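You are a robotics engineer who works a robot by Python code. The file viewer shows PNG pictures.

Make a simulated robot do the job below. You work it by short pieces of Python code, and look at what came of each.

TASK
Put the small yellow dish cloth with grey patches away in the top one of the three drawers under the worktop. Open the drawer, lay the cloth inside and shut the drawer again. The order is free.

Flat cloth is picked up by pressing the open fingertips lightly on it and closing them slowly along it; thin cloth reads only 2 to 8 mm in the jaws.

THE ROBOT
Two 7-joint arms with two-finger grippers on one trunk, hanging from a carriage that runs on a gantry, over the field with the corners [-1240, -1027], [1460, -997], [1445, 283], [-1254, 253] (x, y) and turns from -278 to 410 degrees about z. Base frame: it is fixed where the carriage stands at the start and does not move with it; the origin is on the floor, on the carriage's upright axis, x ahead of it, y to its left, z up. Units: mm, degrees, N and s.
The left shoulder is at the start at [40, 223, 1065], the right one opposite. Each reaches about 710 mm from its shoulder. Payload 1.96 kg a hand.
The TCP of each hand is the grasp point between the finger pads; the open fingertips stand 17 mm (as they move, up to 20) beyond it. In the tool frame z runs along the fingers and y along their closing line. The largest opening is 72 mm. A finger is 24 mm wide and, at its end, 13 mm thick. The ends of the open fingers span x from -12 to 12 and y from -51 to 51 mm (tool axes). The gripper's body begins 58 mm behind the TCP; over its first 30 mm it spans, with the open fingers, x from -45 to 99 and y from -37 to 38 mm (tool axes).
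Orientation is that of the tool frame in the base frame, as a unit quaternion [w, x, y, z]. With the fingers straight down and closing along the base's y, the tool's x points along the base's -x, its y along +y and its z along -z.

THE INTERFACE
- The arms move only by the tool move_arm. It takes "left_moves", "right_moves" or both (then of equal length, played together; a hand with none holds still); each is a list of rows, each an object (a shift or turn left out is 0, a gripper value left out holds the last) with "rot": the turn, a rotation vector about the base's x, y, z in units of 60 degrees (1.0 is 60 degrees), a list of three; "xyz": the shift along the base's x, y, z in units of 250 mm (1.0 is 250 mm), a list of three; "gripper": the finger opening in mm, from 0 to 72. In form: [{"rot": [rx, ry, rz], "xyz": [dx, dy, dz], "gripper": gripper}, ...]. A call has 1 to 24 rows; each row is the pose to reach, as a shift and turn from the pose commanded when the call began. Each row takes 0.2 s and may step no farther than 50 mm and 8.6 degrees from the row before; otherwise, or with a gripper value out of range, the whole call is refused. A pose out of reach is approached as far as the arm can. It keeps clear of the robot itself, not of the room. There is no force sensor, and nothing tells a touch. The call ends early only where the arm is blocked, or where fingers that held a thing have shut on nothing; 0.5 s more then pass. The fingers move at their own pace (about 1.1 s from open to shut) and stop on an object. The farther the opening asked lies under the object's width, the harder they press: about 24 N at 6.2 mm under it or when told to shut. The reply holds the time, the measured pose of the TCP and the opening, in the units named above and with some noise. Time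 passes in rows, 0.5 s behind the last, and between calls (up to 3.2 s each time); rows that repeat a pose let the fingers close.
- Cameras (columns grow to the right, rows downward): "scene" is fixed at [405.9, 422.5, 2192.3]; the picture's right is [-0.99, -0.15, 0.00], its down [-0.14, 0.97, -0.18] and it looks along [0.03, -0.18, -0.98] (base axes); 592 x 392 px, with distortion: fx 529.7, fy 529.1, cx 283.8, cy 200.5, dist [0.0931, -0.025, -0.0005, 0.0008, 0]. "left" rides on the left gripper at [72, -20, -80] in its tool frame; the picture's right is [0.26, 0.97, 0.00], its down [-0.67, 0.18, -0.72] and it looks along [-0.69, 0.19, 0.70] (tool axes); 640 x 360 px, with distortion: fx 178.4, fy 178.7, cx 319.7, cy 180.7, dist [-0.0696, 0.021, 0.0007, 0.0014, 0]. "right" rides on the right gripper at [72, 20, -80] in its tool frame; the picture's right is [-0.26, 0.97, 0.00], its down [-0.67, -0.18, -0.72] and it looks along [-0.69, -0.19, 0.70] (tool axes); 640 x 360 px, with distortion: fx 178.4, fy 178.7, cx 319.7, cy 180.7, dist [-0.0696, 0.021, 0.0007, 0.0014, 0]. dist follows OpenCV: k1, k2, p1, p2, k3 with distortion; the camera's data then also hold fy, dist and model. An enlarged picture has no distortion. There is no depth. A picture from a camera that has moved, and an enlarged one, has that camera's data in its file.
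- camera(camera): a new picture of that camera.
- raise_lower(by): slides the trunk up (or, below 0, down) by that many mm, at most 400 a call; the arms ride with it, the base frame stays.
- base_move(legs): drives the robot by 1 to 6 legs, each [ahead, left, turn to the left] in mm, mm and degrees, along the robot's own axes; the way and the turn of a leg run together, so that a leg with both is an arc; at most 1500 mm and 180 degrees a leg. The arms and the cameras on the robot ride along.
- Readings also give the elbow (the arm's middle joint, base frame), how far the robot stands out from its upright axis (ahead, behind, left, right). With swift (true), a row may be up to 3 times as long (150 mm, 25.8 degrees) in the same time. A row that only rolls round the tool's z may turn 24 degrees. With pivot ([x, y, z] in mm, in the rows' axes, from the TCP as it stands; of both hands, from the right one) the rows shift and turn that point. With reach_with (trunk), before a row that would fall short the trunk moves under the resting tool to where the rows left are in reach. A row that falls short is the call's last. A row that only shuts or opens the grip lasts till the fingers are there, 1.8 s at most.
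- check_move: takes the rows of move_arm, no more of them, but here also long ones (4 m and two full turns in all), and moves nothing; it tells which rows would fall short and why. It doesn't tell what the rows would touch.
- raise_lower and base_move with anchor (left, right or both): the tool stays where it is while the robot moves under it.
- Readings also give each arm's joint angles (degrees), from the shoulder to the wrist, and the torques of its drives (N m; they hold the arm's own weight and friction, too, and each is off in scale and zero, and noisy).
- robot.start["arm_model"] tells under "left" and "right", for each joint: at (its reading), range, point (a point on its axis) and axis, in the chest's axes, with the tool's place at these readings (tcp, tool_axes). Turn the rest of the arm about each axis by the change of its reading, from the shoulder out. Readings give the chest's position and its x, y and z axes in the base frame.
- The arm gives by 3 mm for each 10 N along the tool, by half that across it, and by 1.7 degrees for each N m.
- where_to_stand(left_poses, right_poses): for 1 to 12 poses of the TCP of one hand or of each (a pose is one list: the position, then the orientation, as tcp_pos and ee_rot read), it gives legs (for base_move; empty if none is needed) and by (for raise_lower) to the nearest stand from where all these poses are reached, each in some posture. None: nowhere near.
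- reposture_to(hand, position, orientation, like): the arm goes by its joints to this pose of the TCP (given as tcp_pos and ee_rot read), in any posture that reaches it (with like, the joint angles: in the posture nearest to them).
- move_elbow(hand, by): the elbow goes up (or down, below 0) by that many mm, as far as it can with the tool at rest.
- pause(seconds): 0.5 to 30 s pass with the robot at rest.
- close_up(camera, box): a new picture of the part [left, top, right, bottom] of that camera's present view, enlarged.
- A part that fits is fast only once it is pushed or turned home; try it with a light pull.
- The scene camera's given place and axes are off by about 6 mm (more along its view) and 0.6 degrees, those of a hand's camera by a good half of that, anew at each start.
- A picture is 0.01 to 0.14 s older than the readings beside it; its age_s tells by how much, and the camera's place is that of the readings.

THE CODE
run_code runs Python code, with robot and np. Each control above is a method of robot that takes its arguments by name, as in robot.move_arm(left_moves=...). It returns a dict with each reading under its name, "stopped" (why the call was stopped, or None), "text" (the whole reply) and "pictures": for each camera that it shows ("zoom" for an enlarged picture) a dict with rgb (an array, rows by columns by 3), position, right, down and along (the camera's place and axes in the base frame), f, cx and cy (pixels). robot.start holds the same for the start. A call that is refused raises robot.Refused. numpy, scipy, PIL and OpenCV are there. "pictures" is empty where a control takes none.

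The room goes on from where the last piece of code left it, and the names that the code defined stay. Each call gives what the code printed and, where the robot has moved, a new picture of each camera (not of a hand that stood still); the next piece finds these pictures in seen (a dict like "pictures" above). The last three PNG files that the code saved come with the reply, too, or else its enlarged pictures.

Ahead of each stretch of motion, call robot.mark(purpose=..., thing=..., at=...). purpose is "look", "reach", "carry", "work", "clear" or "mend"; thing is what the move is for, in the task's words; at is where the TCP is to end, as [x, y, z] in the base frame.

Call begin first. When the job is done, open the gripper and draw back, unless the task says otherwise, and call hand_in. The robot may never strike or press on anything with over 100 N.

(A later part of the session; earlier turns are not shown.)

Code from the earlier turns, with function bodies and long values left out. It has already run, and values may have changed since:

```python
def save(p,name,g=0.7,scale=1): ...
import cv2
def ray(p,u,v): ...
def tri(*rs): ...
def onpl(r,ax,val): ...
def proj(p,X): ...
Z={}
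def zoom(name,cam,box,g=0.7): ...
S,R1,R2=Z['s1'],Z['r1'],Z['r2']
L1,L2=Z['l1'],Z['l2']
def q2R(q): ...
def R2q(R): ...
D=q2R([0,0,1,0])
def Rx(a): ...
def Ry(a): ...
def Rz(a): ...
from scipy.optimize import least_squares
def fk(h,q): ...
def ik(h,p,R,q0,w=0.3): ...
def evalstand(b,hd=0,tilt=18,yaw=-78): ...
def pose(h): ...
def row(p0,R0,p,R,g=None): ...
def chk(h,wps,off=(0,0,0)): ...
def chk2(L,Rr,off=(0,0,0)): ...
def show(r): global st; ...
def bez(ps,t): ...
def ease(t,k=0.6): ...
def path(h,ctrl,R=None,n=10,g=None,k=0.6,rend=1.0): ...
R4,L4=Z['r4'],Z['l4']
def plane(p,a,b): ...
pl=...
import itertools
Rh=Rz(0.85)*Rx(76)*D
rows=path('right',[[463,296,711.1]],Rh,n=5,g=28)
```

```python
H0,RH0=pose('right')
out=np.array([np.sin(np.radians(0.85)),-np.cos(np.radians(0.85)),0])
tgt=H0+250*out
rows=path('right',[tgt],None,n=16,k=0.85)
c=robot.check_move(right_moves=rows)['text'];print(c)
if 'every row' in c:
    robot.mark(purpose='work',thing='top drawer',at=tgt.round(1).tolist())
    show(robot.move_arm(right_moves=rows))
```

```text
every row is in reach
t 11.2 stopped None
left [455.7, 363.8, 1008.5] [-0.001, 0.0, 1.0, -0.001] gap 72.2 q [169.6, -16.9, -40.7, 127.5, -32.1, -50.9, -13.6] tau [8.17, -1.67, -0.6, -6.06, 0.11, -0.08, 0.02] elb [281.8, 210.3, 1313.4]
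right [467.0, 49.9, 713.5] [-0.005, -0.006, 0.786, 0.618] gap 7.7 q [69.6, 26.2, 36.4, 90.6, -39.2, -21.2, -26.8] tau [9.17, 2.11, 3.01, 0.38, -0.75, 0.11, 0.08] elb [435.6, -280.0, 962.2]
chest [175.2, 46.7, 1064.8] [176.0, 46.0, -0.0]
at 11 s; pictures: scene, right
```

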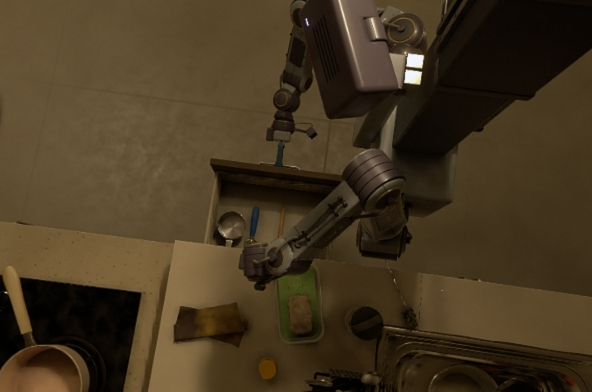

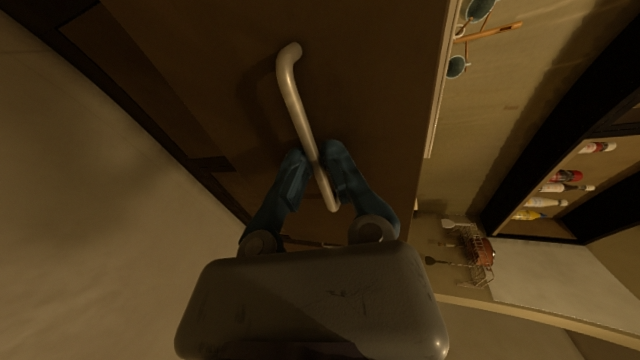

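```python
zoom('s5','scene',[195,140,385,280],0.55)
P2=robot.camera(camera='left')['pictures'];save(P2['left'],'c.png',0.55,2)
zoom('l5','left',[110,0,310,160],0.5);
```

```text
s5 (393, 592, 3) 1485.7 278.8 169.5
l5 (358, 640, 3) 372.7 563.7 401.6
at 11 s; pictures: s5.png, c.png, l5.png
```

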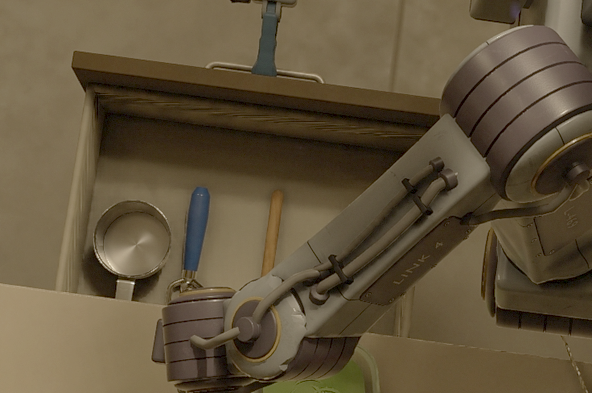

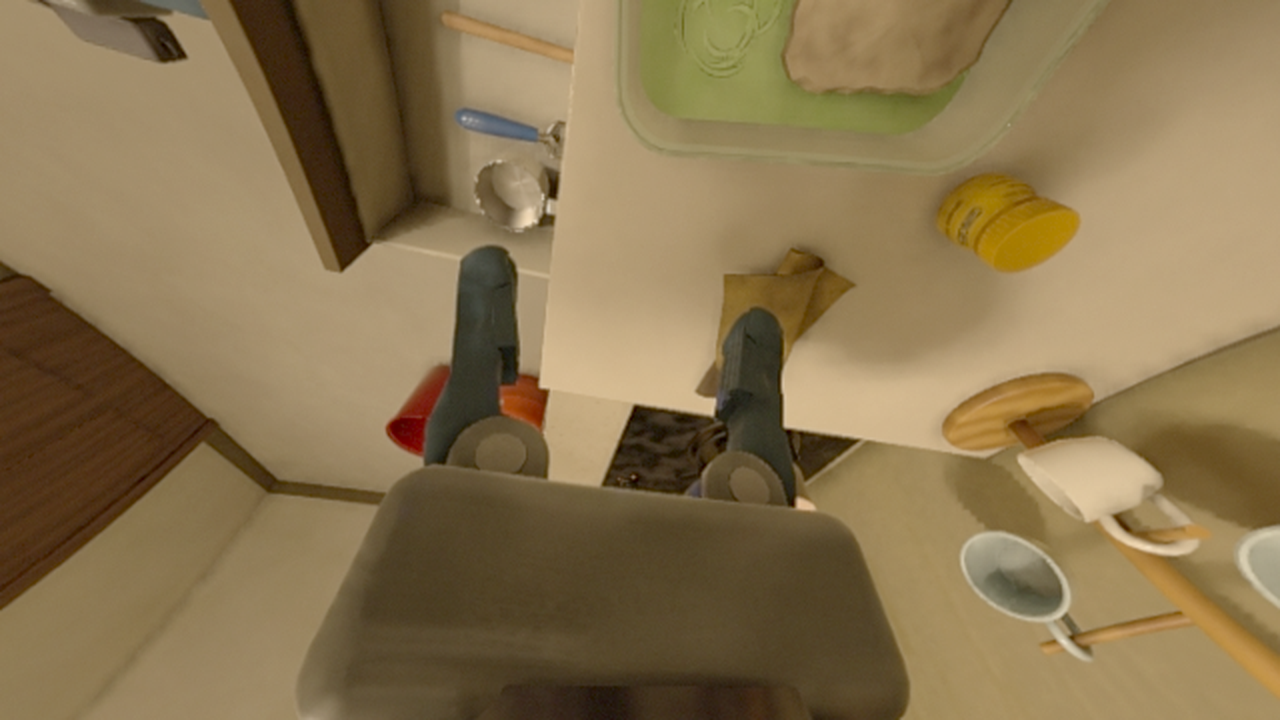

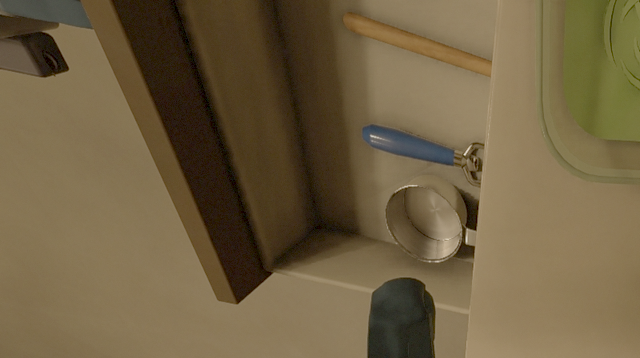

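```python
S5,L5=Z['s5'],Z['l5']
obs={
'wcorner':[('s1',83,31),('r2',111,297),('l2',181,240),('l4',63,305)],
'c1':[('s1',100,230),('r2',311,246)],
'c2':[('s1',271,218),('r2',368,127),('l2',392,150),('l4',356,126)],
'c3':[('s1',276,357),('r2',590,62),('l2',541,157),('l4',572,140)],
'c4':[('s1',83,336),('r2',425,233)],
'c5':[('s1',306,270),('r2',475,69),('l4',465,83)],
'c6':[('s1',80,288),('r2',367,243)],
'hfar':[('s1',303,56),('r1',315,287),('l1',299,305),('r4',343,324)],
'hfoot':[('r4',289,42),('r1',377,137)],
'dfront':[('s5',74,51),('l5',219,300)],
'dfront_in':[('s5',71,67),('l5',237,304)],
'dfloor':[('s5',106,113),('l5',319,227)],
'spoon':[('s5',278,191),('l5',343,20)],
'blue':[('s5',201,188),('l5',363,133)],
}
def adj(p,c):
    B=np.array([p['right'],p['down'],p['along']]).T
    B2=B@cv2.Rodrigues(np.radians(c[3:]))[0]
    return dict(p,position=p['position']+B@c[:3],right=B2[:,0],down=B2[:,1],along=B2[:,2])
def ba(obs,fixed={}):
    names=list(obs);X0=np.array([tri(*[ray(Z[n],u,v) for n,u,v in obs[k]])[0] if len(obs[k])>1 else fixed[k][0] for k in names])
    def f(x):
        C=dict(zip('slr',x[:18].reshape(3,6)));X=x[18:].reshape(-1,3);r=[]
        A={n:adj(Z[n],C[n[0]]) for n in {o[0] for k in names for o in obs[k]}}
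        for k,p in zip(names,X):
            for n,u,v in obs[k]:
                sg=np.hypot(1.0,0.9*Z[n]['f']/np.linalg.norm(p-Z[n]['position']))
                r+=list((proj(A[n],p)-[u,v])/sg)
            if k in fixed: r+=list((p-fixed[k][0])/fixed[k][1])
        r+=list(C['s']/[4,4,8,.4,.4,.4])+list(C['l']/[2.2,2.2,4,.22,.22,.22])+list(C['r']/[2.2,2.2,4,.22,.22,.22])
        return np.array(r)
    r=least_squares(f,np.r_[np.zeros(18),X0.ravel()],loss='soft_l1',f_scale=2)
    sd=np.sqrt(np.diag(np.linalg.inv(r.jac.T@r.jac)))
    print('rms',np.sqrt(np.mean(r.fun**2)).round(2));print(r.x[:18].reshape(3,6).round(2))
    for k,p,e in zip(names,r.x[18:].reshape(-1,3),sd[18:].reshape(-1,3)): print(k,p.round(1),e.round(1))
    return dict(zip('slr',r.x[:18].reshape(3,6)))
C=ba(obs)
Sa=adj(S,C['s'])
a,b,c=[onpl(ray(Sa,*uv),2,850) for uv in [(82,305),(285,265),(192,282)]]
print(a,b,c,np.degrees(np.arctan2(*(a-b)[1::-1])))
```

```text
rms 0.43
[[-0.08 -0.98  5.67  0.03  0.32  0.22]
 [ 1.02  1.09 -1.56 -0.22  0.25 -0.16]
 [-0.68  0.59 -2.33 -0.    0.04 -0.15]]
wcorner [691.8 320.4 846.8] [2.9 1.8 2.2]
c1 [648.4 478.7 850.6] [2.7 2.2 2.3]
c2 [513.6 449.1 847.5] [2.4 2.  2. ]
c3 [491.5 556.4 849.3] [2.3 2.3 2. ]
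c4 [647.6 561.6 855.3] [2.8 2.5 2.3]
c5 [478.2 486.6 849.6] [2.3 2.2 2.1]
c6 [656.2 526.2 851.3] [2.8 2.4 2.3]
hfar [517.4 304.7 708.4] [2.5 1.8 2. ]
hfoot [402.3 323.9 707.9] [2.3 2.  2. ]
dfront [651.5  79.3 774.1] [3.4 2.8 4.2]
dfront_in [651.1  95.4 775.3] [3.4 2.7 4.2]
dfloor [632.3 107.  625.8] [3.8 3.1 7. ]
spoon [435.9 165.8 639.4] [ 2.8  3.8 10.8]
blue [516.5 172.8 636. ] [3.3 3.2 9.2]
[652.7 539.  850. ] [495.7 484.6 850. ] [568.  508.6 850. ] 19.11103817443143
at 11 s; pictures: none, as the robot has not moved
```

```python
Rc=Rz(108)*D
chk('left',[([568,508,925],Rc),([568,508,860],Rc),([568,490,1000],Rc),([520,260,1000],Rc),([400,225,900],Rc),([380,225,660],Rc)])
rows=path('left',[[560,500,1000],[568,508,915]],Rc,n=16,k=0.45)
c=robot.check_move(left_moves=rows)['text'];print(c)
if 'every row' in c:
    robot.mark(purpose='reach',thing='small yellow dish cloth with grey patches',at=[568,508,863])
    show(robot.move_arm(left_moves=rows))
    zoom('l6','left',[200,50,440,230],0.6)
    zoom('s6','scene',[195,140,385,280],0.55)
```

```text
left hand would fall short: row 5, 6 (row 5: the arm would meet the robot's body; short by 137.0 mm and 0.0 degrees; another posture of the arm reaches the last pose; with reach_with the robot looks for a place from which the rows are in reach)
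every row is in reach
t 15.0 stopped None
left [569.0, 507.4, 915.4] [0.001, 0.81, -0.587, -0.002] gap 72.2 q [142.3, 21.9, -27.0, 86.3, -1.0, -51.1, 74.7] tau [14.33, -6.48, 1.05, -6.13, 0.15, 0.0, -0.05] elb [381.2, 374.6, 1239.1]
right [466.4, 48.0, 711.7] [-0.005, -0.006, 0.786, 0.618] gap 7.7 q [69.7, 26.3, 36.3, 90.7, -39.2, -21.1, -26.8] tau [8.78, 1.34, 3.57, 0.75, -0.75, 0.11, 0.13] elb [435.6, -280.0, 962.2]
chest [175.2, 46.4, 1064.8] [176.0, 46.0, -0.0]
l6 (358, 640, 3) 338.3 320.4 261.8
s6 (393, 592, 3) 1485.7 278.8 169.5
at 15 s; pictures: scene, left, l6.png, s6.png
```

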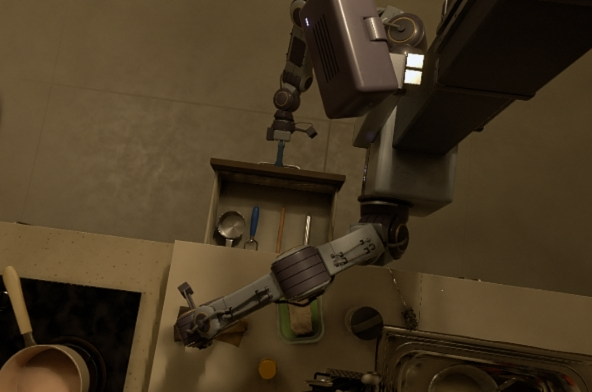

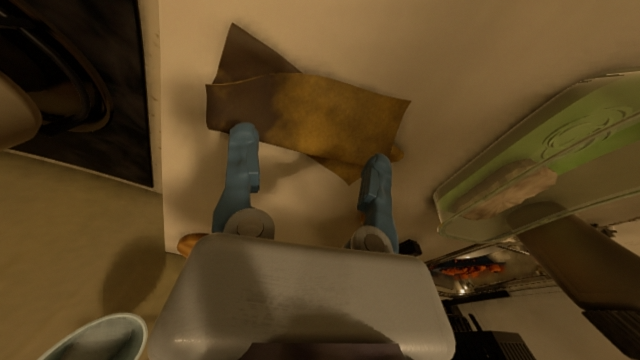

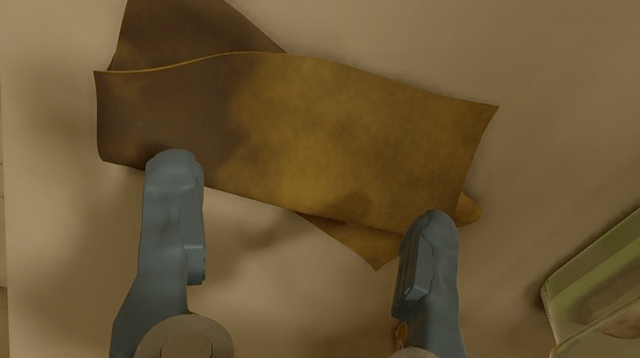

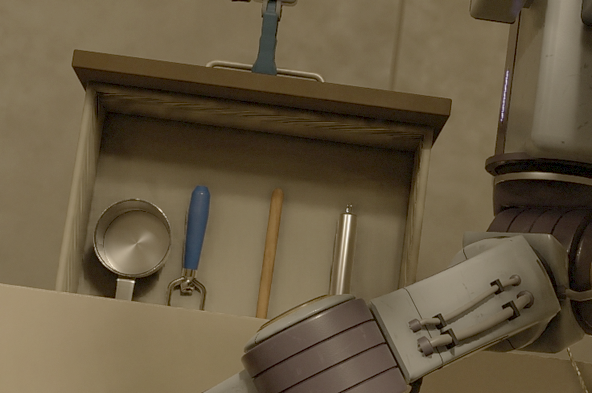

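```python
zoom('l7','left',[190,10,330,140],0.6)
obs['c2'].append(('l6',499,106));obs['c3'].append(('l6',376,270));obs['c6'].append(('l6',94,71));obs['c4'].append(('l6',101,159))
Z['l6f']=seen['left'];obs['c1'].append(('l6f',232.5,22))
C=ba(obs)
La=adj(Z['l6'],C['l']);Sa=adj(Z['s6'],C['s'])
for uv in [(250,52),(320,59),(400,80),(205,190),(300,212),(400,233)]: print(uv,onpl(ray(La,*uv),2,853))
for uv in [(451,99),(448,115),(421,143),(97,94)]: print('rim',uv,onpl(ray(Sa,*uv),2,775),onpl(ray(Sa,*uv),2,750))
for uv in [(349,206),(340,290),(262,315),(190,270),(170,240),(413,153)]: print('in',uv,onpl(ray(Sa,*uv),2,635))
for x in (460,480,500):
  for yw in (108,92):
    Rd=Rz(yw)*D;print(x,yw)
    chk('left',[([568,508,860],Rc),([568,500,980],Rc),([530,280,980],Rd),([x,232,880],Rd),([x,228,670],Rd),([x,228,880],Rd)])
```

```text
l7 (358, 640, 3) 453.8 482.8 462.1
rms 0.43
[[ 0.04 -1.12  4.98  0.02  0.27  0.18]
 [ 1.62  1.03 -0.82 -0.29  0.24 -0.13]
 [-0.5   0.71 -2.22 -0.02  0.07 -0.12]]
wcorner [692.6 321.1 846.6] [1.6 1.  2.2]
c1 [649.5 479.5 850.8] [1.1 1.1 2.1]
c2 [514.  449.7 847.7] [0.7 0.6 1.7]
c3 [491.9 556.7 849.7] [0.7 0.9 1.8]
c4 [648.  562.3 855.5] [1.1 1.5 2.2]
c5 [478.7 487.2 849.7] [0.8 1.2 2. ]
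c6 [657.1 527.  851.6] [1.1 1.3 2.2]
hfar [518.2 305.4 708.3] [1.3 1.1 1.9]
hfoot [402.6 324.3 708. ] [1.4 1.8 1.9]
dfront [652.7  79.5 773. ] [2.3 2.6 3.9]
dfront_in [652.3  95.6 774.2] [2.3 2.5 3.9]
dfloor [633.6 107.3 624.3] [2.7 2.9 6.7]
spoon [437.  165.7 636.3] [ 1.5  3.5 10.1]
blue [517.7 173.1 633.9] [2.2 2.9 8.7]
(250, 52) [610.1 487.9 853. ]
(320, 59) [587.5 475.7 853. ]
(400, 80) [557.8 464.7 853. ]
(205, 190) [603.2 554.8 853. ]
(300, 212) [557.1 540.7 853. ]
(400, 233) [503.3 522.8 853. ]
rim (451, 99) [280.6  74.4 775. ] [278.3  68.3 750. ]
rim (448, 115) [281.5  90.7 775. ] [279.3  84.8 750. ]
rim (421, 143) [304. 122. 775.] [302.2 116.7 750. ]
rim (97, 94) [622.7 119.1 775. ] [626.6 113.8 750. ]
in (349, 206) [360.7 170.7 635. ]
in (340, 290) [358.  260.2 635. ]
in (262, 315) [435.1 297.8 635. ]
in (190, 270) [516.6 262.  635. ]
in (170, 240) [542.3 233.7 635. ]
in (413, 153) [300.9 104.4 635. ]
460 108
every row is in reach
460 92
every row is in reach
480 108
every row is in reach
480 92
every row is in reach
500 108
every row is in reach
500 92
every row is in reach
at 15 s; pictures: scene, l7.png
```

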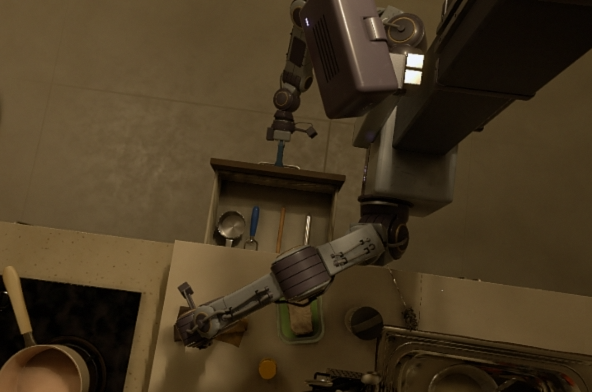

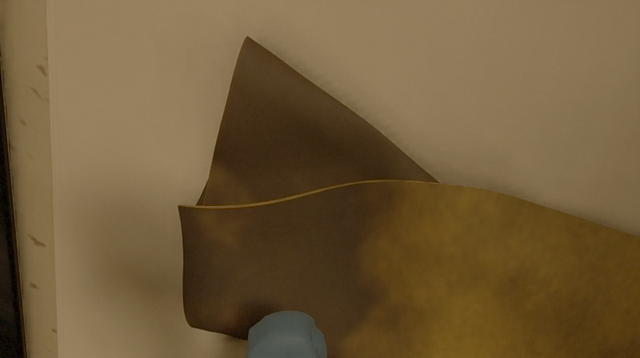

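```python
rows=path('left',[[568,513,865]],Rc,n=6,k=0.9)
show(robot.move_arm(left_moves=rows))
zoom('l8','left',[200,70,440,230],0.6);
```

```text
t 16.8 stopped None
left [570.3, 513.8, 868.2] [-0.002, 0.808, -0.588, 0.0] gap 72.2 q [136.1, 25.1, -25.1, 85.5, -1.5, -45.1, 74.1] tau [8.25, -3.55, 0.71, -3.2, 0.35, 0.17, -0.03] elb [393.2, 387.5, 1213.8]
right [466.4, 48.0, 711.7] [-0.005, -0.006, 0.786, 0.618] gap 7.7 q [69.7, 26.4, 36.2, 90.7, -39.2, -21.2, -26.9] tau [9.33, 1.45, 3.96, 0.34, -0.79, 0.37, 0.12] elb [431.8, -279.8, 960.0]
chest [175.5, 46.6, 1065.0] [176.0, 46.0, -0.0]
l8 (358, 640, 3) 382.3 320.3 249.3
at 17 s; pictures: scene, left, l8.png
```

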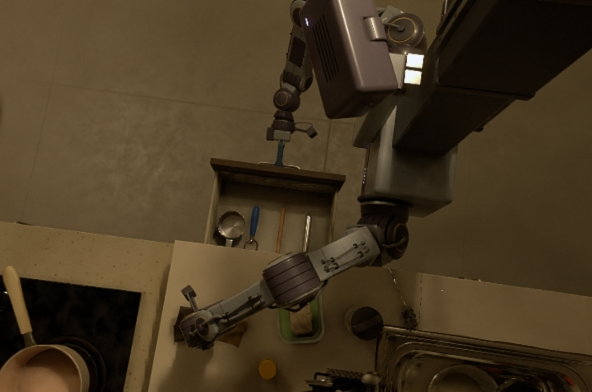

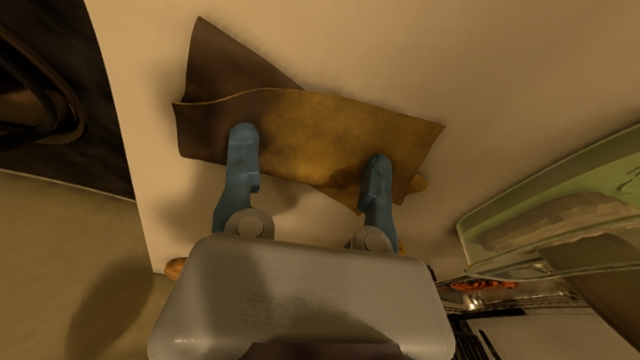

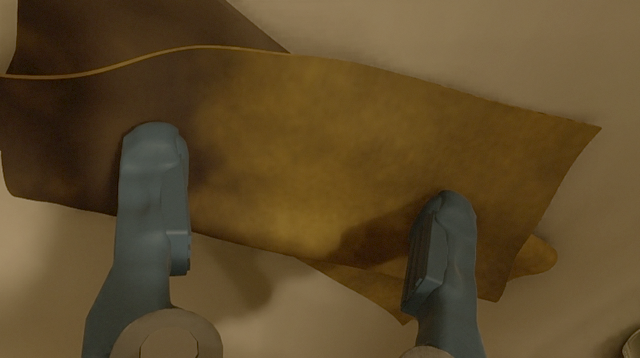

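```python
rows=[]
for g in np.linspace(66,0,12):
    dz=3.0*(1-(g/72)**2)
    rows.append({'xyz':[0,0,float(dz/250)],'gripper':float(g)})
rows.append(rows[-1])
show(robot.move_arm(left_moves=rows))
zoom('l9','left',[200,70,440,230],0.6);
```

```text
t 22.4 stopped None
left [570.2, 513.7, 871.4] [-0.001, 0.807, -0.591, 0.0] gap 3.7 q [136.2, 25.0, -25.2, 85.4, -1.5, -45.4, 73.7] tau [10.96, -4.64, 1.08, -3.57, 0.08, -0.12, 0.01] elb [393.2, 387.5, 1213.8]
right [466.5, 48.0, 711.7] [-0.005, -0.006, 0.786, 0.618] gap 7.7 q [69.8, 26.4, 36.2, 90.8, -39.2, -21.2, -26.8] tau [9.23, 0.86, 4.16, 0.32, -0.96, 0.26, 0.14] elb [431.8, -279.8, 960.0]
chest [175.4, 46.6, 1064.8] [176.0, 46.0, -0.0]
l9 (358, 640, 3) 382.3 320.3 249.3
at 23 s; pictures: scene, left, l9.png
```

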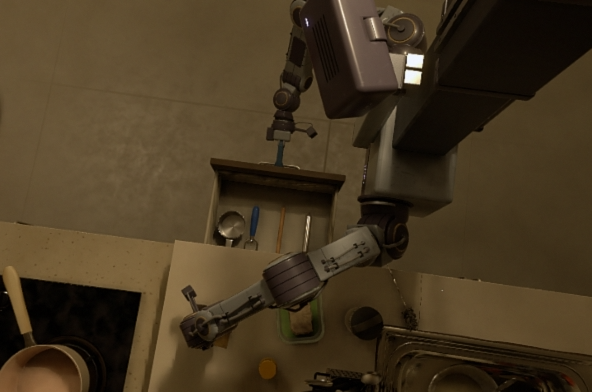

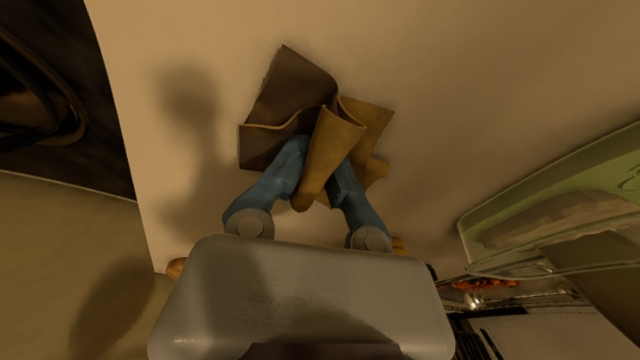

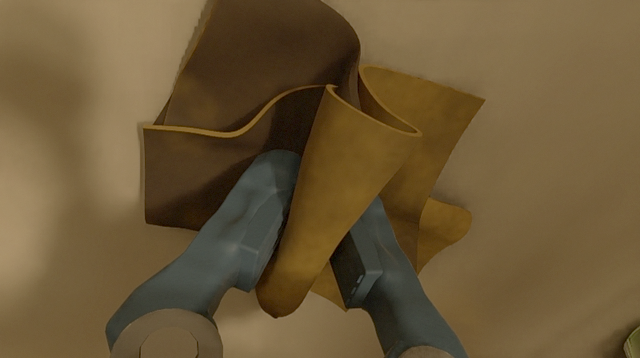

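```python
Rd=Rz(100)*D
rows=path('left',[[572,514,1030],[575,260,1040],[472,230,915]],Rd,n=18,k=0.75)
c=robot.check_move(left_moves=rows)['text'];print(c)
if 'every row' in c:
    robot.mark(purpose='carry',thing='small yellow dish cloth with grey patches',at=[460,228,675])
    show(robot.move_arm(left_moves=rows))
    zoom('l10','left',[160,20,480,230],0.55)
    zoom('s7','scene',[165,140,385,350],0.55)
```

```text
every row is in reach
t 27.5 stopped None
left [469.0, 229.3, 911.8] [0.0, 0.769, -0.639, -0.001] gap 3.7 q [164.4, -3.3, 7.7, 134.6, -1.2, -29.5, 109.5] tau [9.81, 1.4, 1.18, -4.2, 0.07, -0.02, 0.0] elb [310.6, 247.0, 1307.9]
right [466.5, 47.9, 711.7] [-0.006, -0.008, 0.787, 0.617] gap 7.7 q [69.8, 26.3, 36.3, 90.7, -39.1, -21.2, -26.8] tau [8.79, 1.12, 3.99, 0.57, -0.8, 0.14, 0.12] elb [432.4, -280.2, 964.3]
chest [175.2, 46.3, 1064.8] [176.0, 46.0, -0.0]
l10 (358, 640, 3) 287.0 320.9 275.2
s7 (393, 592, 3) 994.2 312.3 113.4
at 28 s; pictures: scene, left, l10.png, s7.png
```

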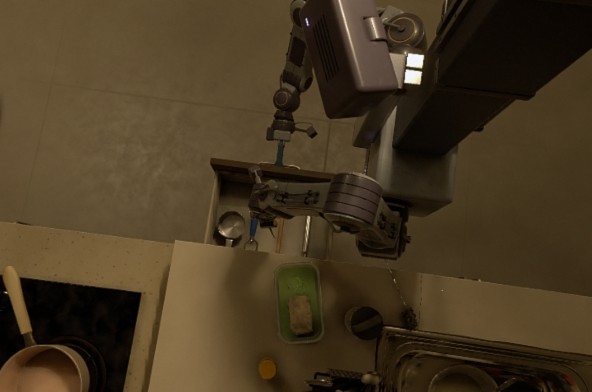

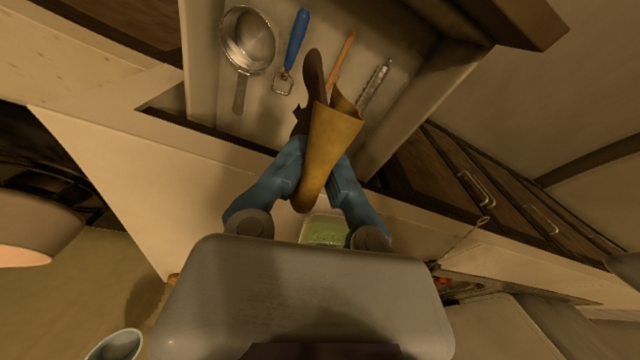

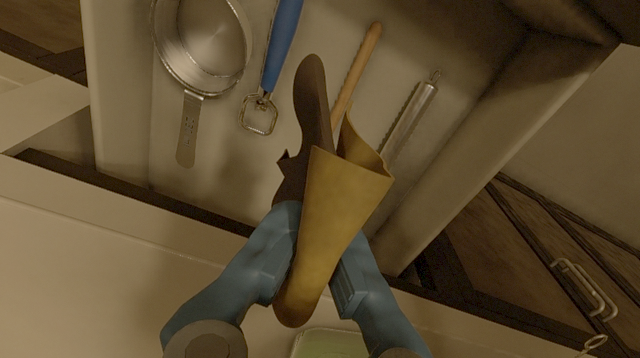

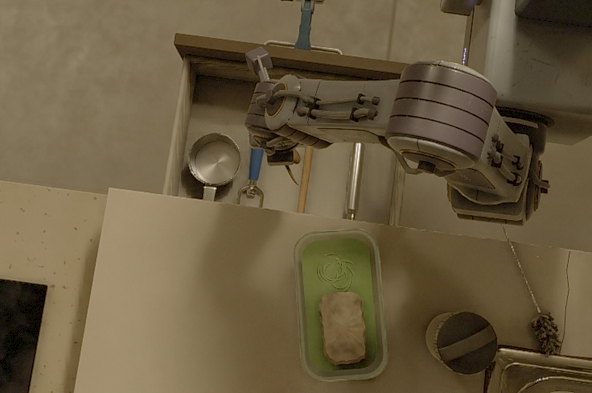

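```python
obs['spoon'].append(('l10',378,23))
obs['steel']=[('s6',349,207),('l10',436,74)]
obs['ferrule']=[('s6',190,269),('l10',266,89),('l5',454,158)]
obs['dfloor2']=[('s6',414,152),('l10',527,33)]
Z['l10f']=seen['left']
obs['dfrontR']=[('s6',451,99),('l10f',570,29)]
obs['rimR']=[('s6',421,143),('l10',617,44)]
C=ba(obs)
Sa=adj(Z['s7'],C['s'])
print(Z['l10']['position'],proj(Sa,Z['l10']['position']))
for uv in [(246,54),(261,46),(272,66),(252,70)]: print(uv,onpl(ray(Sa,*uv),2,1000),onpl(ray(Sa,*uv),2,1020))
P3=robot.camera(camera='right')['pictures'];save(P3['right'],'b.png',0.55,2)
zoom('s8','scene',[230,155,310,235],0.55)
zoom('r6','right',[400,0,640,200],0.55);
```

```text
rms 1.04
[[-0.01 -2.68  6.46 -0.06  0.26  0.12]
 [ 1.42  1.29 -0.57 -0.29  0.33 -0.08]
 [-0.23  0.57 -2.16 -0.02  0.09 -0.09]]
wcorner [692.6 321.5 846.7] [1.5 0.9 2.1]
c1 [649.2 479.7 851.1] [1.1 1.  2. ]
c2 [514.  449.9 848.1] [0.7 0.6 1.6]
c3 [491.8 556.8 850.2] [0.7 0.9 1.7]
c4 [647.6 562.3 855.9] [1.  1.5 2.1]
c5 [478.6 487.3 850.2] [0.8 1.2 1.9]
c6 [656.7 527.1 851.9] [1.  1.3 2.1]
hfar [518.3 305.9 708.5] [1.3 0.9 1.9]
hfoot [402.7 324.7 708.3] [1.4 1.7 1.9]
dfront [652.9  80.3 772.8] [1.9 2.  3.5]
dfront_in [652.4  96.4 774. ] [1.9 1.9 3.5]
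dfloor [633.8 108.2 624.1] [2.3 2.3 6.1]
spoon [437.7 165.  631.7] [1.  1.1 4.1]
blue [517.9 173.8 633.7] [1.8 2.3 7.7]
steel [360.8 171.9 631.9] [1.8 1.  5.5]
ferrule [516.2 262.3 632.6] [0.9 0.9 4.2]
dfloor2 [299.7 105.8 622.6] [2.2 1.4 5.4]
dfrontR [281.1  75.2 775.5] [2.  1.3 2.9]
rimR [303.5 101.4 740.8] [2.  1.1 3.4]
[502.4 161.8 989.8] [261.24269088  70.13739667]
(246, 54) [ 523.1  146.7 1000. ] [ 521.2  151.3 1020. ]
(261, 46) [ 506.5  134.1 1000. ] [ 504.8  138.9 1020. ]
(272, 66) [ 489.4  157.  1000. ] [ 488.   161.4 1020. ]
(252, 70) [ 512.8  165.5 1000. ] [ 511.   169.7 1020. ]
s8 (393, 592, 3) 2597.7 363.4 223.2
r6 (358, 640, 3) 302.4 -9.9 324.2
at 33 s; pictures: b.png, s8.png, r6.png
```

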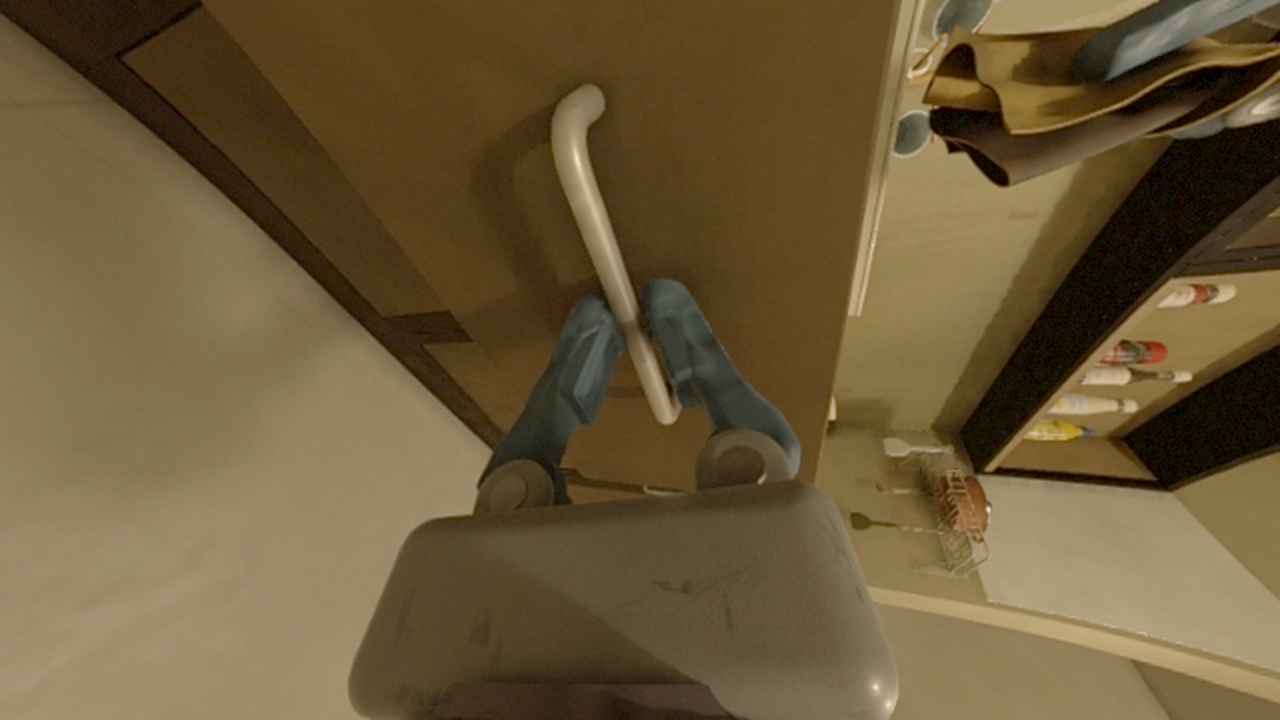

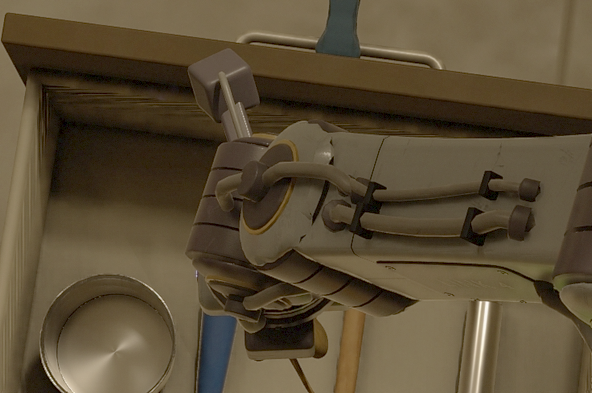

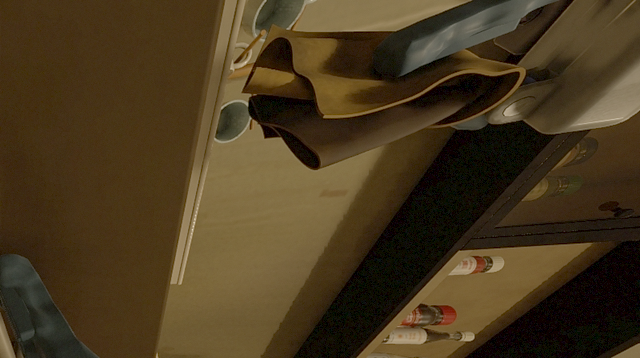

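```python
Rd=Rz(96)*D
rows=path('left',[[478,231,740],[490,231,690],[438,231,672]],Rd,n=13,k=0.85)
c=robot.check_move(left_moves=rows)['text'];print(c)
p0,_=pose('left');print([(p0+250*np.array(r['xyz'])).round().tolist() for r in rows])
if 'every row' in c:
    robot.mark(purpose='carry',thing='small yellow dish cloth with grey patches',at=[438,231,672])
    show(robot.move_arm(left_moves=rows))
    zoom('l11','left',[160,20,480,230],0.5)
```

```text
every row is in reach
[[469.0, 229.0, 905.0], [470.0, 229.0, 892.0], [471.0, 230.0, 874.0], [473.0, 230.0, 851.0], [474.0, 230.0, 825.0], [476.0, 230.0, 798.0], [477.0, 231.0, 770.0], [477.0, 231.0, 742.0], [474.0, 231.0, 717.0], [467.0, 231.0, 695.0], [456.0, 231.0, 681.0], [444.0, 231.0, 674.0], [438.0, 231.0, 672.0]]
t 36.7 stopped None
left [438.9, 231.2, 672.7] [0.0, 0.742, -0.67, 0.0] gap 3.7 q [107.9, -8.3, 3.3, 119.9, 0.6, 12.2, 104.9] tau [12.55, 0.97, 1.01, 1.07, 0.0, -0.11, -0.07] elb [471.5, 226.8, 1117.5]
right [466.5, 47.7, 711.7] [-0.006, -0.006, 0.787, 0.616] gap 7.7 q [69.9, 26.4, 36.2, 90.9, -39.1, -21.1, -26.8] tau [8.59, 1.15, 3.78, 0.74, -0.83, 0.13, 0.09] elb [435.6, -280.1, 958.8]
chest [176.4, 45.5, 1065.2] [176.0, 46.0, -0.0]
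l11 (358, 640, 3) 287.0 320.9 275.2
at 37 s; pictures: scene, left, l11.png
```

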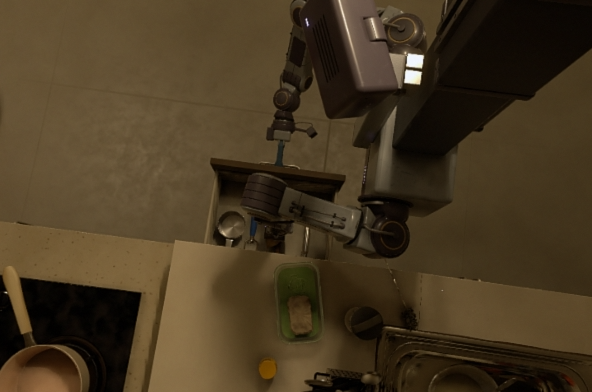

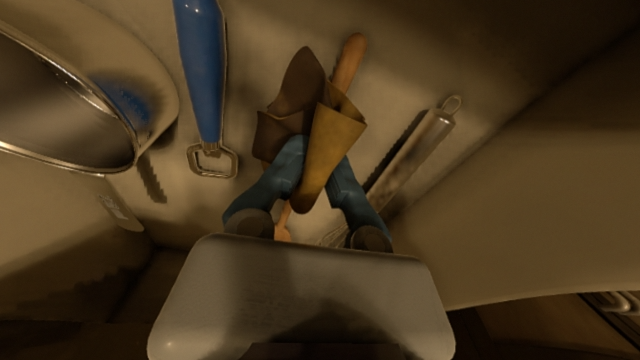

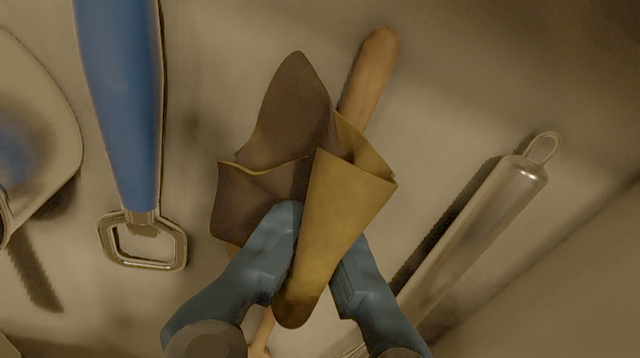

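```python
rows=[{'xyz':[0,0,0],'gripper':56}]+path('left',[[438,231,800],[472,231,885]],None,n=10,g=72,k=0.85)
c=robot.check_move(left_moves=rows)['text'];print(c)
if 'every row' in c:
    robot.mark(purpose='clear',thing='small yellow dish cloth with grey patches',at=[472,231,885])
    show(robot.move_arm(left_moves=rows))
    zoom('l12','left',[200,0,460,190],0.5)
    zoom('s9','scene',[195,140,385,280],0.55)
```

```text
every row is in reach
t 44.4 stopped None
left [471.8, 230.6, 882.7] [0.0, 0.742, -0.67, 0.0] gap 71.4 q [158.1, -4.0, 6.9, 134.2, -1.2, -23.7, 104.3] tau [10.8, 1.64, 1.02, -4.09, 0.09, -0.09, -0.01] elb [338.9, 244.8, 1297.8]
right [466.5, 47.6, 711.7] [-0.006, -0.006, 0.787, 0.616] gap 7.7 q [69.9, 26.4, 36.2, 90.9, -39.1, -21.2, -26.8] tau [8.78, 0.68, 3.78, 0.83, -0.82, 0.23, 0.14] elb [435.6, -280.1, 958.8]
chest [176.4, 45.5, 1065.2] [176.0, 46.0, -0.0]
l12 (358, 640, 3) 316.8 302.0 341.4
s9 (393, 592, 3) 1485.7 278.8 169.5
at 44 s; pictures: scene, left, l12.png, s9.png
```

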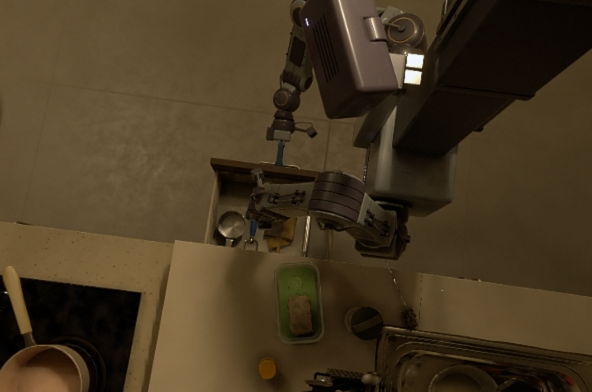

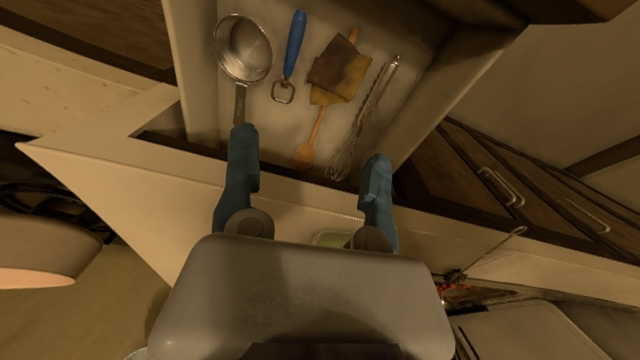

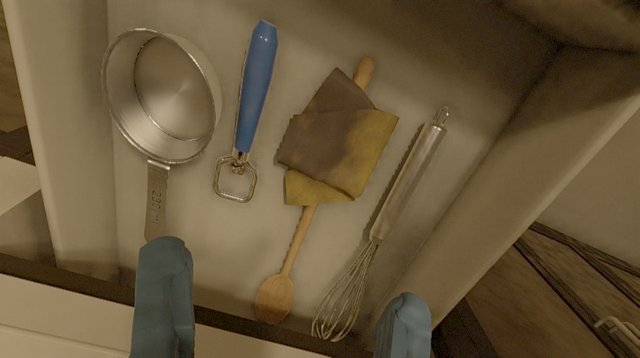

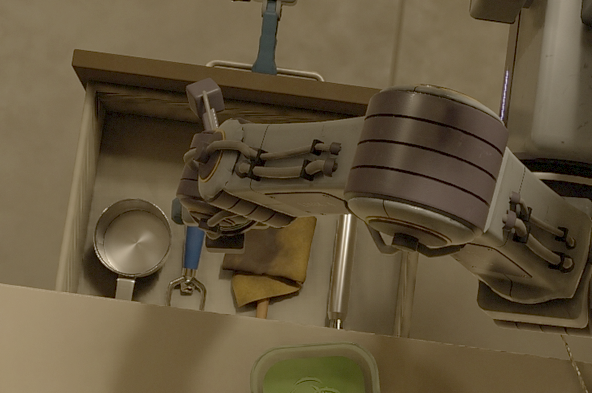

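```python
p0,_=pose('right')
rows=path('right',[p0-252*out],None,n=16,k=0.92)
c=robot.check_move(right_moves=rows)['text'];print(c)
if 'every row' in c:
    robot.mark(purpose='work',thing='top drawer',at=(H0-2*out).round(1).tolist())
    show(robot.move_arm(right_moves=rows))
    print(H0)
    zoom('r7','right',[230,60,410,240],0.6)
    zoom('s10','scene',[235,230,305,270])
```

```text
every row is in reach
t 48.0 stopped None
left [471.8, 229.8, 883.4] [0.0, 0.742, -0.67, 0.0] gap 71.4 q [158.3, -4.0, 6.9, 134.1, -1.2, -24.0, 104.3] tau [10.1, 1.57, 1.0, -3.77, 0.04, -0.03, -0.02] elb [338.3, 241.9, 1297.1]
right [463.4, 295.1, 712.9] [-0.005, -0.005, 0.788, 0.616] gap 7.7 q [55.0, -16.2, 52.2, 50.1, -23.5, -13.7, -14.7] tau [7.25, -5.27, 4.47, 0.21, -0.75, 0.19, 0.13] elb [407.1, -83.9, 912.3]
chest [176.6, 45.0, 1063.8] [176.0, 46.0, -0.0]
[463.9 295.4 712.7]
r7 (358, 640, 3) 342.3 320.0 241.9
s10 (393, 592, 3) 4484.2 412.5 -223.0
at 48 s; pictures: scene, right, r7.png, s10.png
```

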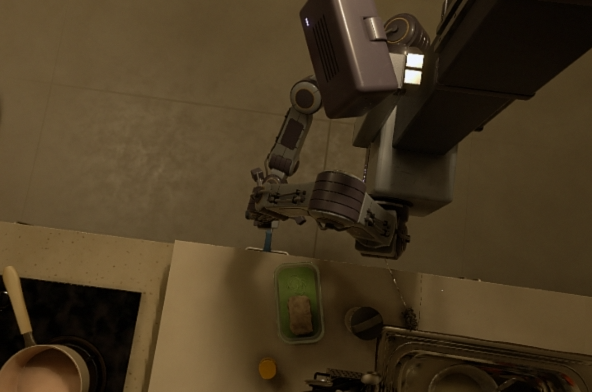

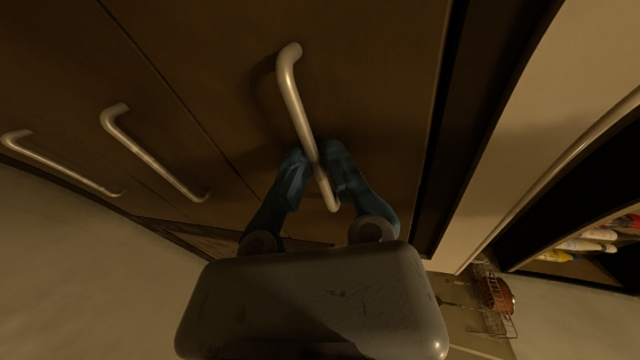

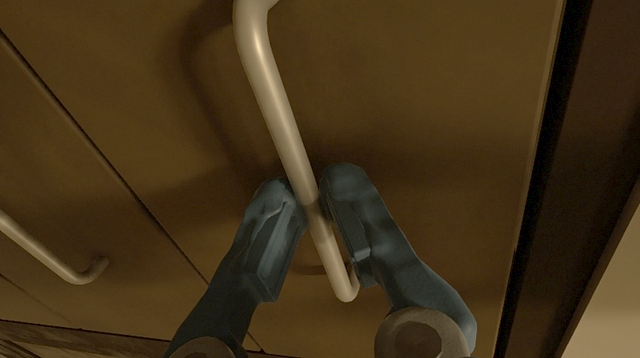

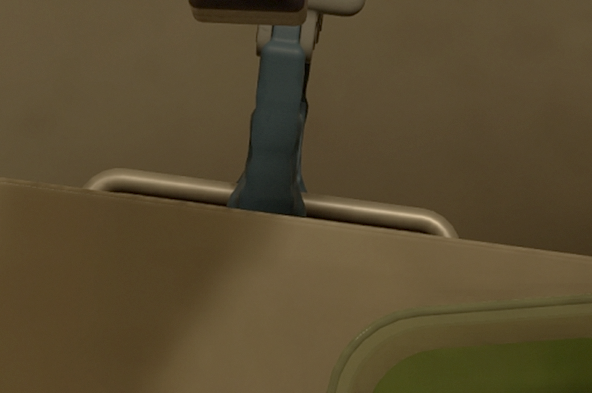

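```python
zoom('s11','scene',[235,230,305,270])
def barpos(p):
    g=cv2.GaussianBlur(p['rgb'].astype(float).mean(2),(0,0),1.2);o=[]
    for u in (150,180,210,340,370,400):
        v0=int(184+(u-140)*35/260);col=g[v0-22:v0+9,u];o.append(int(v0-22+np.argmax(col)))
    return o
print(barpos(Z['s2']),barpos(Z['s10']),barpos(Z['s11']),'px of 0.33 mm')
save(np.vstack([Z[k]['rgb'][140:270] for k in ('s2','s11')]),'cmp.png',0.7,2)
```

```text
s11 (393, 592, 3) 4484.2 412.5 -223.0
[183, 187, 191, 208, 212, 216] [180, 184, 188, 205, 209, 214] [180, 184, 188, 205, 210, 214] px of 0.33 mm
at 48 s; pictures: s11.png, cmp.png
```

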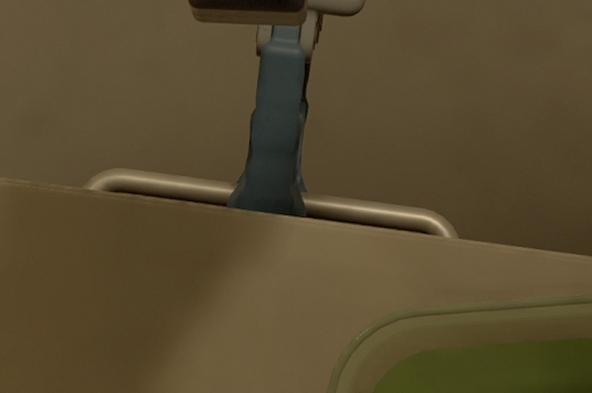

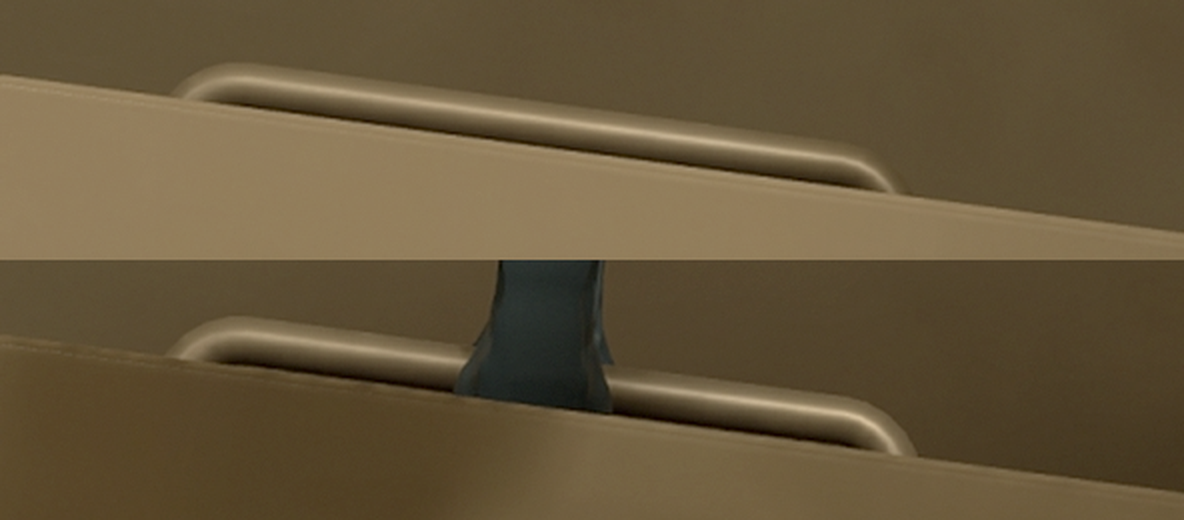

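```python
p0,_=pose('right')
show(robot.move_arm(right_moves=path('right',[p0-2.5*out],None,n=1)))
p0,R0=pose('right')
tgt=p0+150*out+[0,0,20]
robot.mark(purpose='clear',thing='handle of the top drawer',at=tgt.round(1).tolist())
rows=[{'xyz':(3*out/250).tolist(),'gripper':0},{'xyz':(3*out/250).tolist(),'gripper':28}]+path('right',[tgt],None,n=7,g=72,k=0.6)
rows[0]['gripper']=12;rows[2]['gripper']=34
show(robot.move_arm(right_moves=rows))
zoom('s12','scene',[235,230,305,270]);print(barpos(Z['s2']),barpos(Z['s12']))
zoom('r8','right',[120,0,480,200],0.55)
zoom('s13','scene',[160,230,330,360]);
```

```text
t 48.5 stopped None
left [472.0, 229.3, 884.1] [0.001, 0.742, -0.67, 0.001] gap 71.4 q [158.3, -4.0, 6.9, 134.1, -1.2, -24.0, 104.3] tau [9.91, 0.93, 1.09, -3.83, 0.08, -0.03, 0.02] elb [338.3, 241.9, 1297.1]
right [463.5, 296.6, 713.2] [-0.006, -0.006, 0.787, 0.616] gap 7.7 q [54.7, -16.6, 52.3, 49.2, -23.3, -14.0, -14.6] tau [7.89, -5.51, 4.8, 0.32, -0.74, 0.54, 0.07] elb [403.2, -83.6, 908.4]
chest [175.7, 44.0, 1064.1] [176.0, 45.9, -0.0]
t 50.9 stopped None
left [472.9, 230.3, 884.1] [0.001, 0.742, -0.67, 0.001] gap 71.4 q [158.3, -3.9, 6.9, 134.1, -1.3, -24.0, 104.3] tau [10.38, 0.63, 1.2, -3.9, 0.18, -0.07, 0.07] elb [335.0, 248.1, 1295.7]
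right [466.6, 150.5, 731.9] [-0.003, -0.006, 0.788, 0.616] gap 71.8 q [68.7, 12.3, 44.8, 87.7, -31.9, -9.7, -22.6] tau [10.26, -0.91, 5.81, 1.96, -1.86, -0.48, 0.01] elb [448.7, -215.5, 954.6]
chest [176.0, 45.0, 1064.0] [176.0, 46.0, -0.0]
s12 (393, 592, 3) 4484.2 412.5 -223.0
[183, 187, 191, 208, 212, 216] [183, 187, 191, 208, 212, 216]
r8 (358, 640, 3) 298.9 357.2 321.9
s13 (393, 592, 3) 1611.6 413.2 -89.6
at 51 s; pictures: scene, right, s12.png, r8.png, s13.png
```

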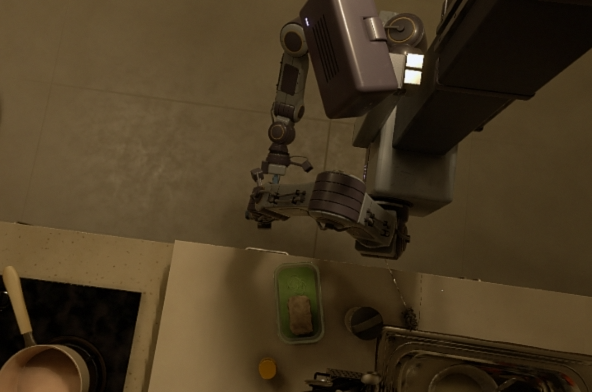

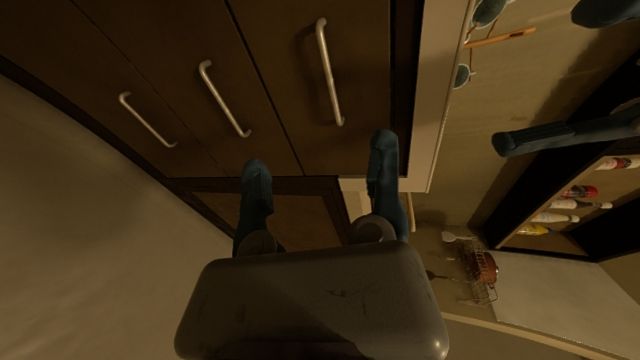

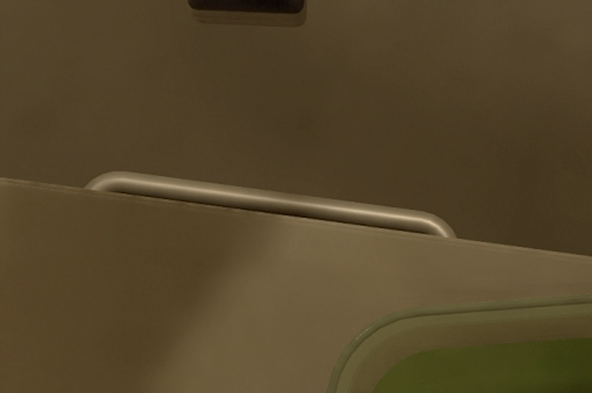

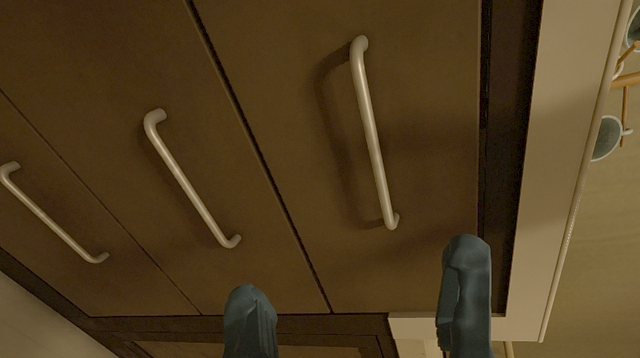

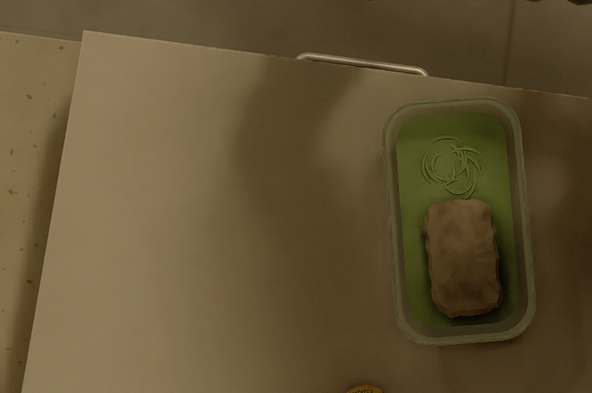

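Request:
hand_in()

```text
Handed in.
```

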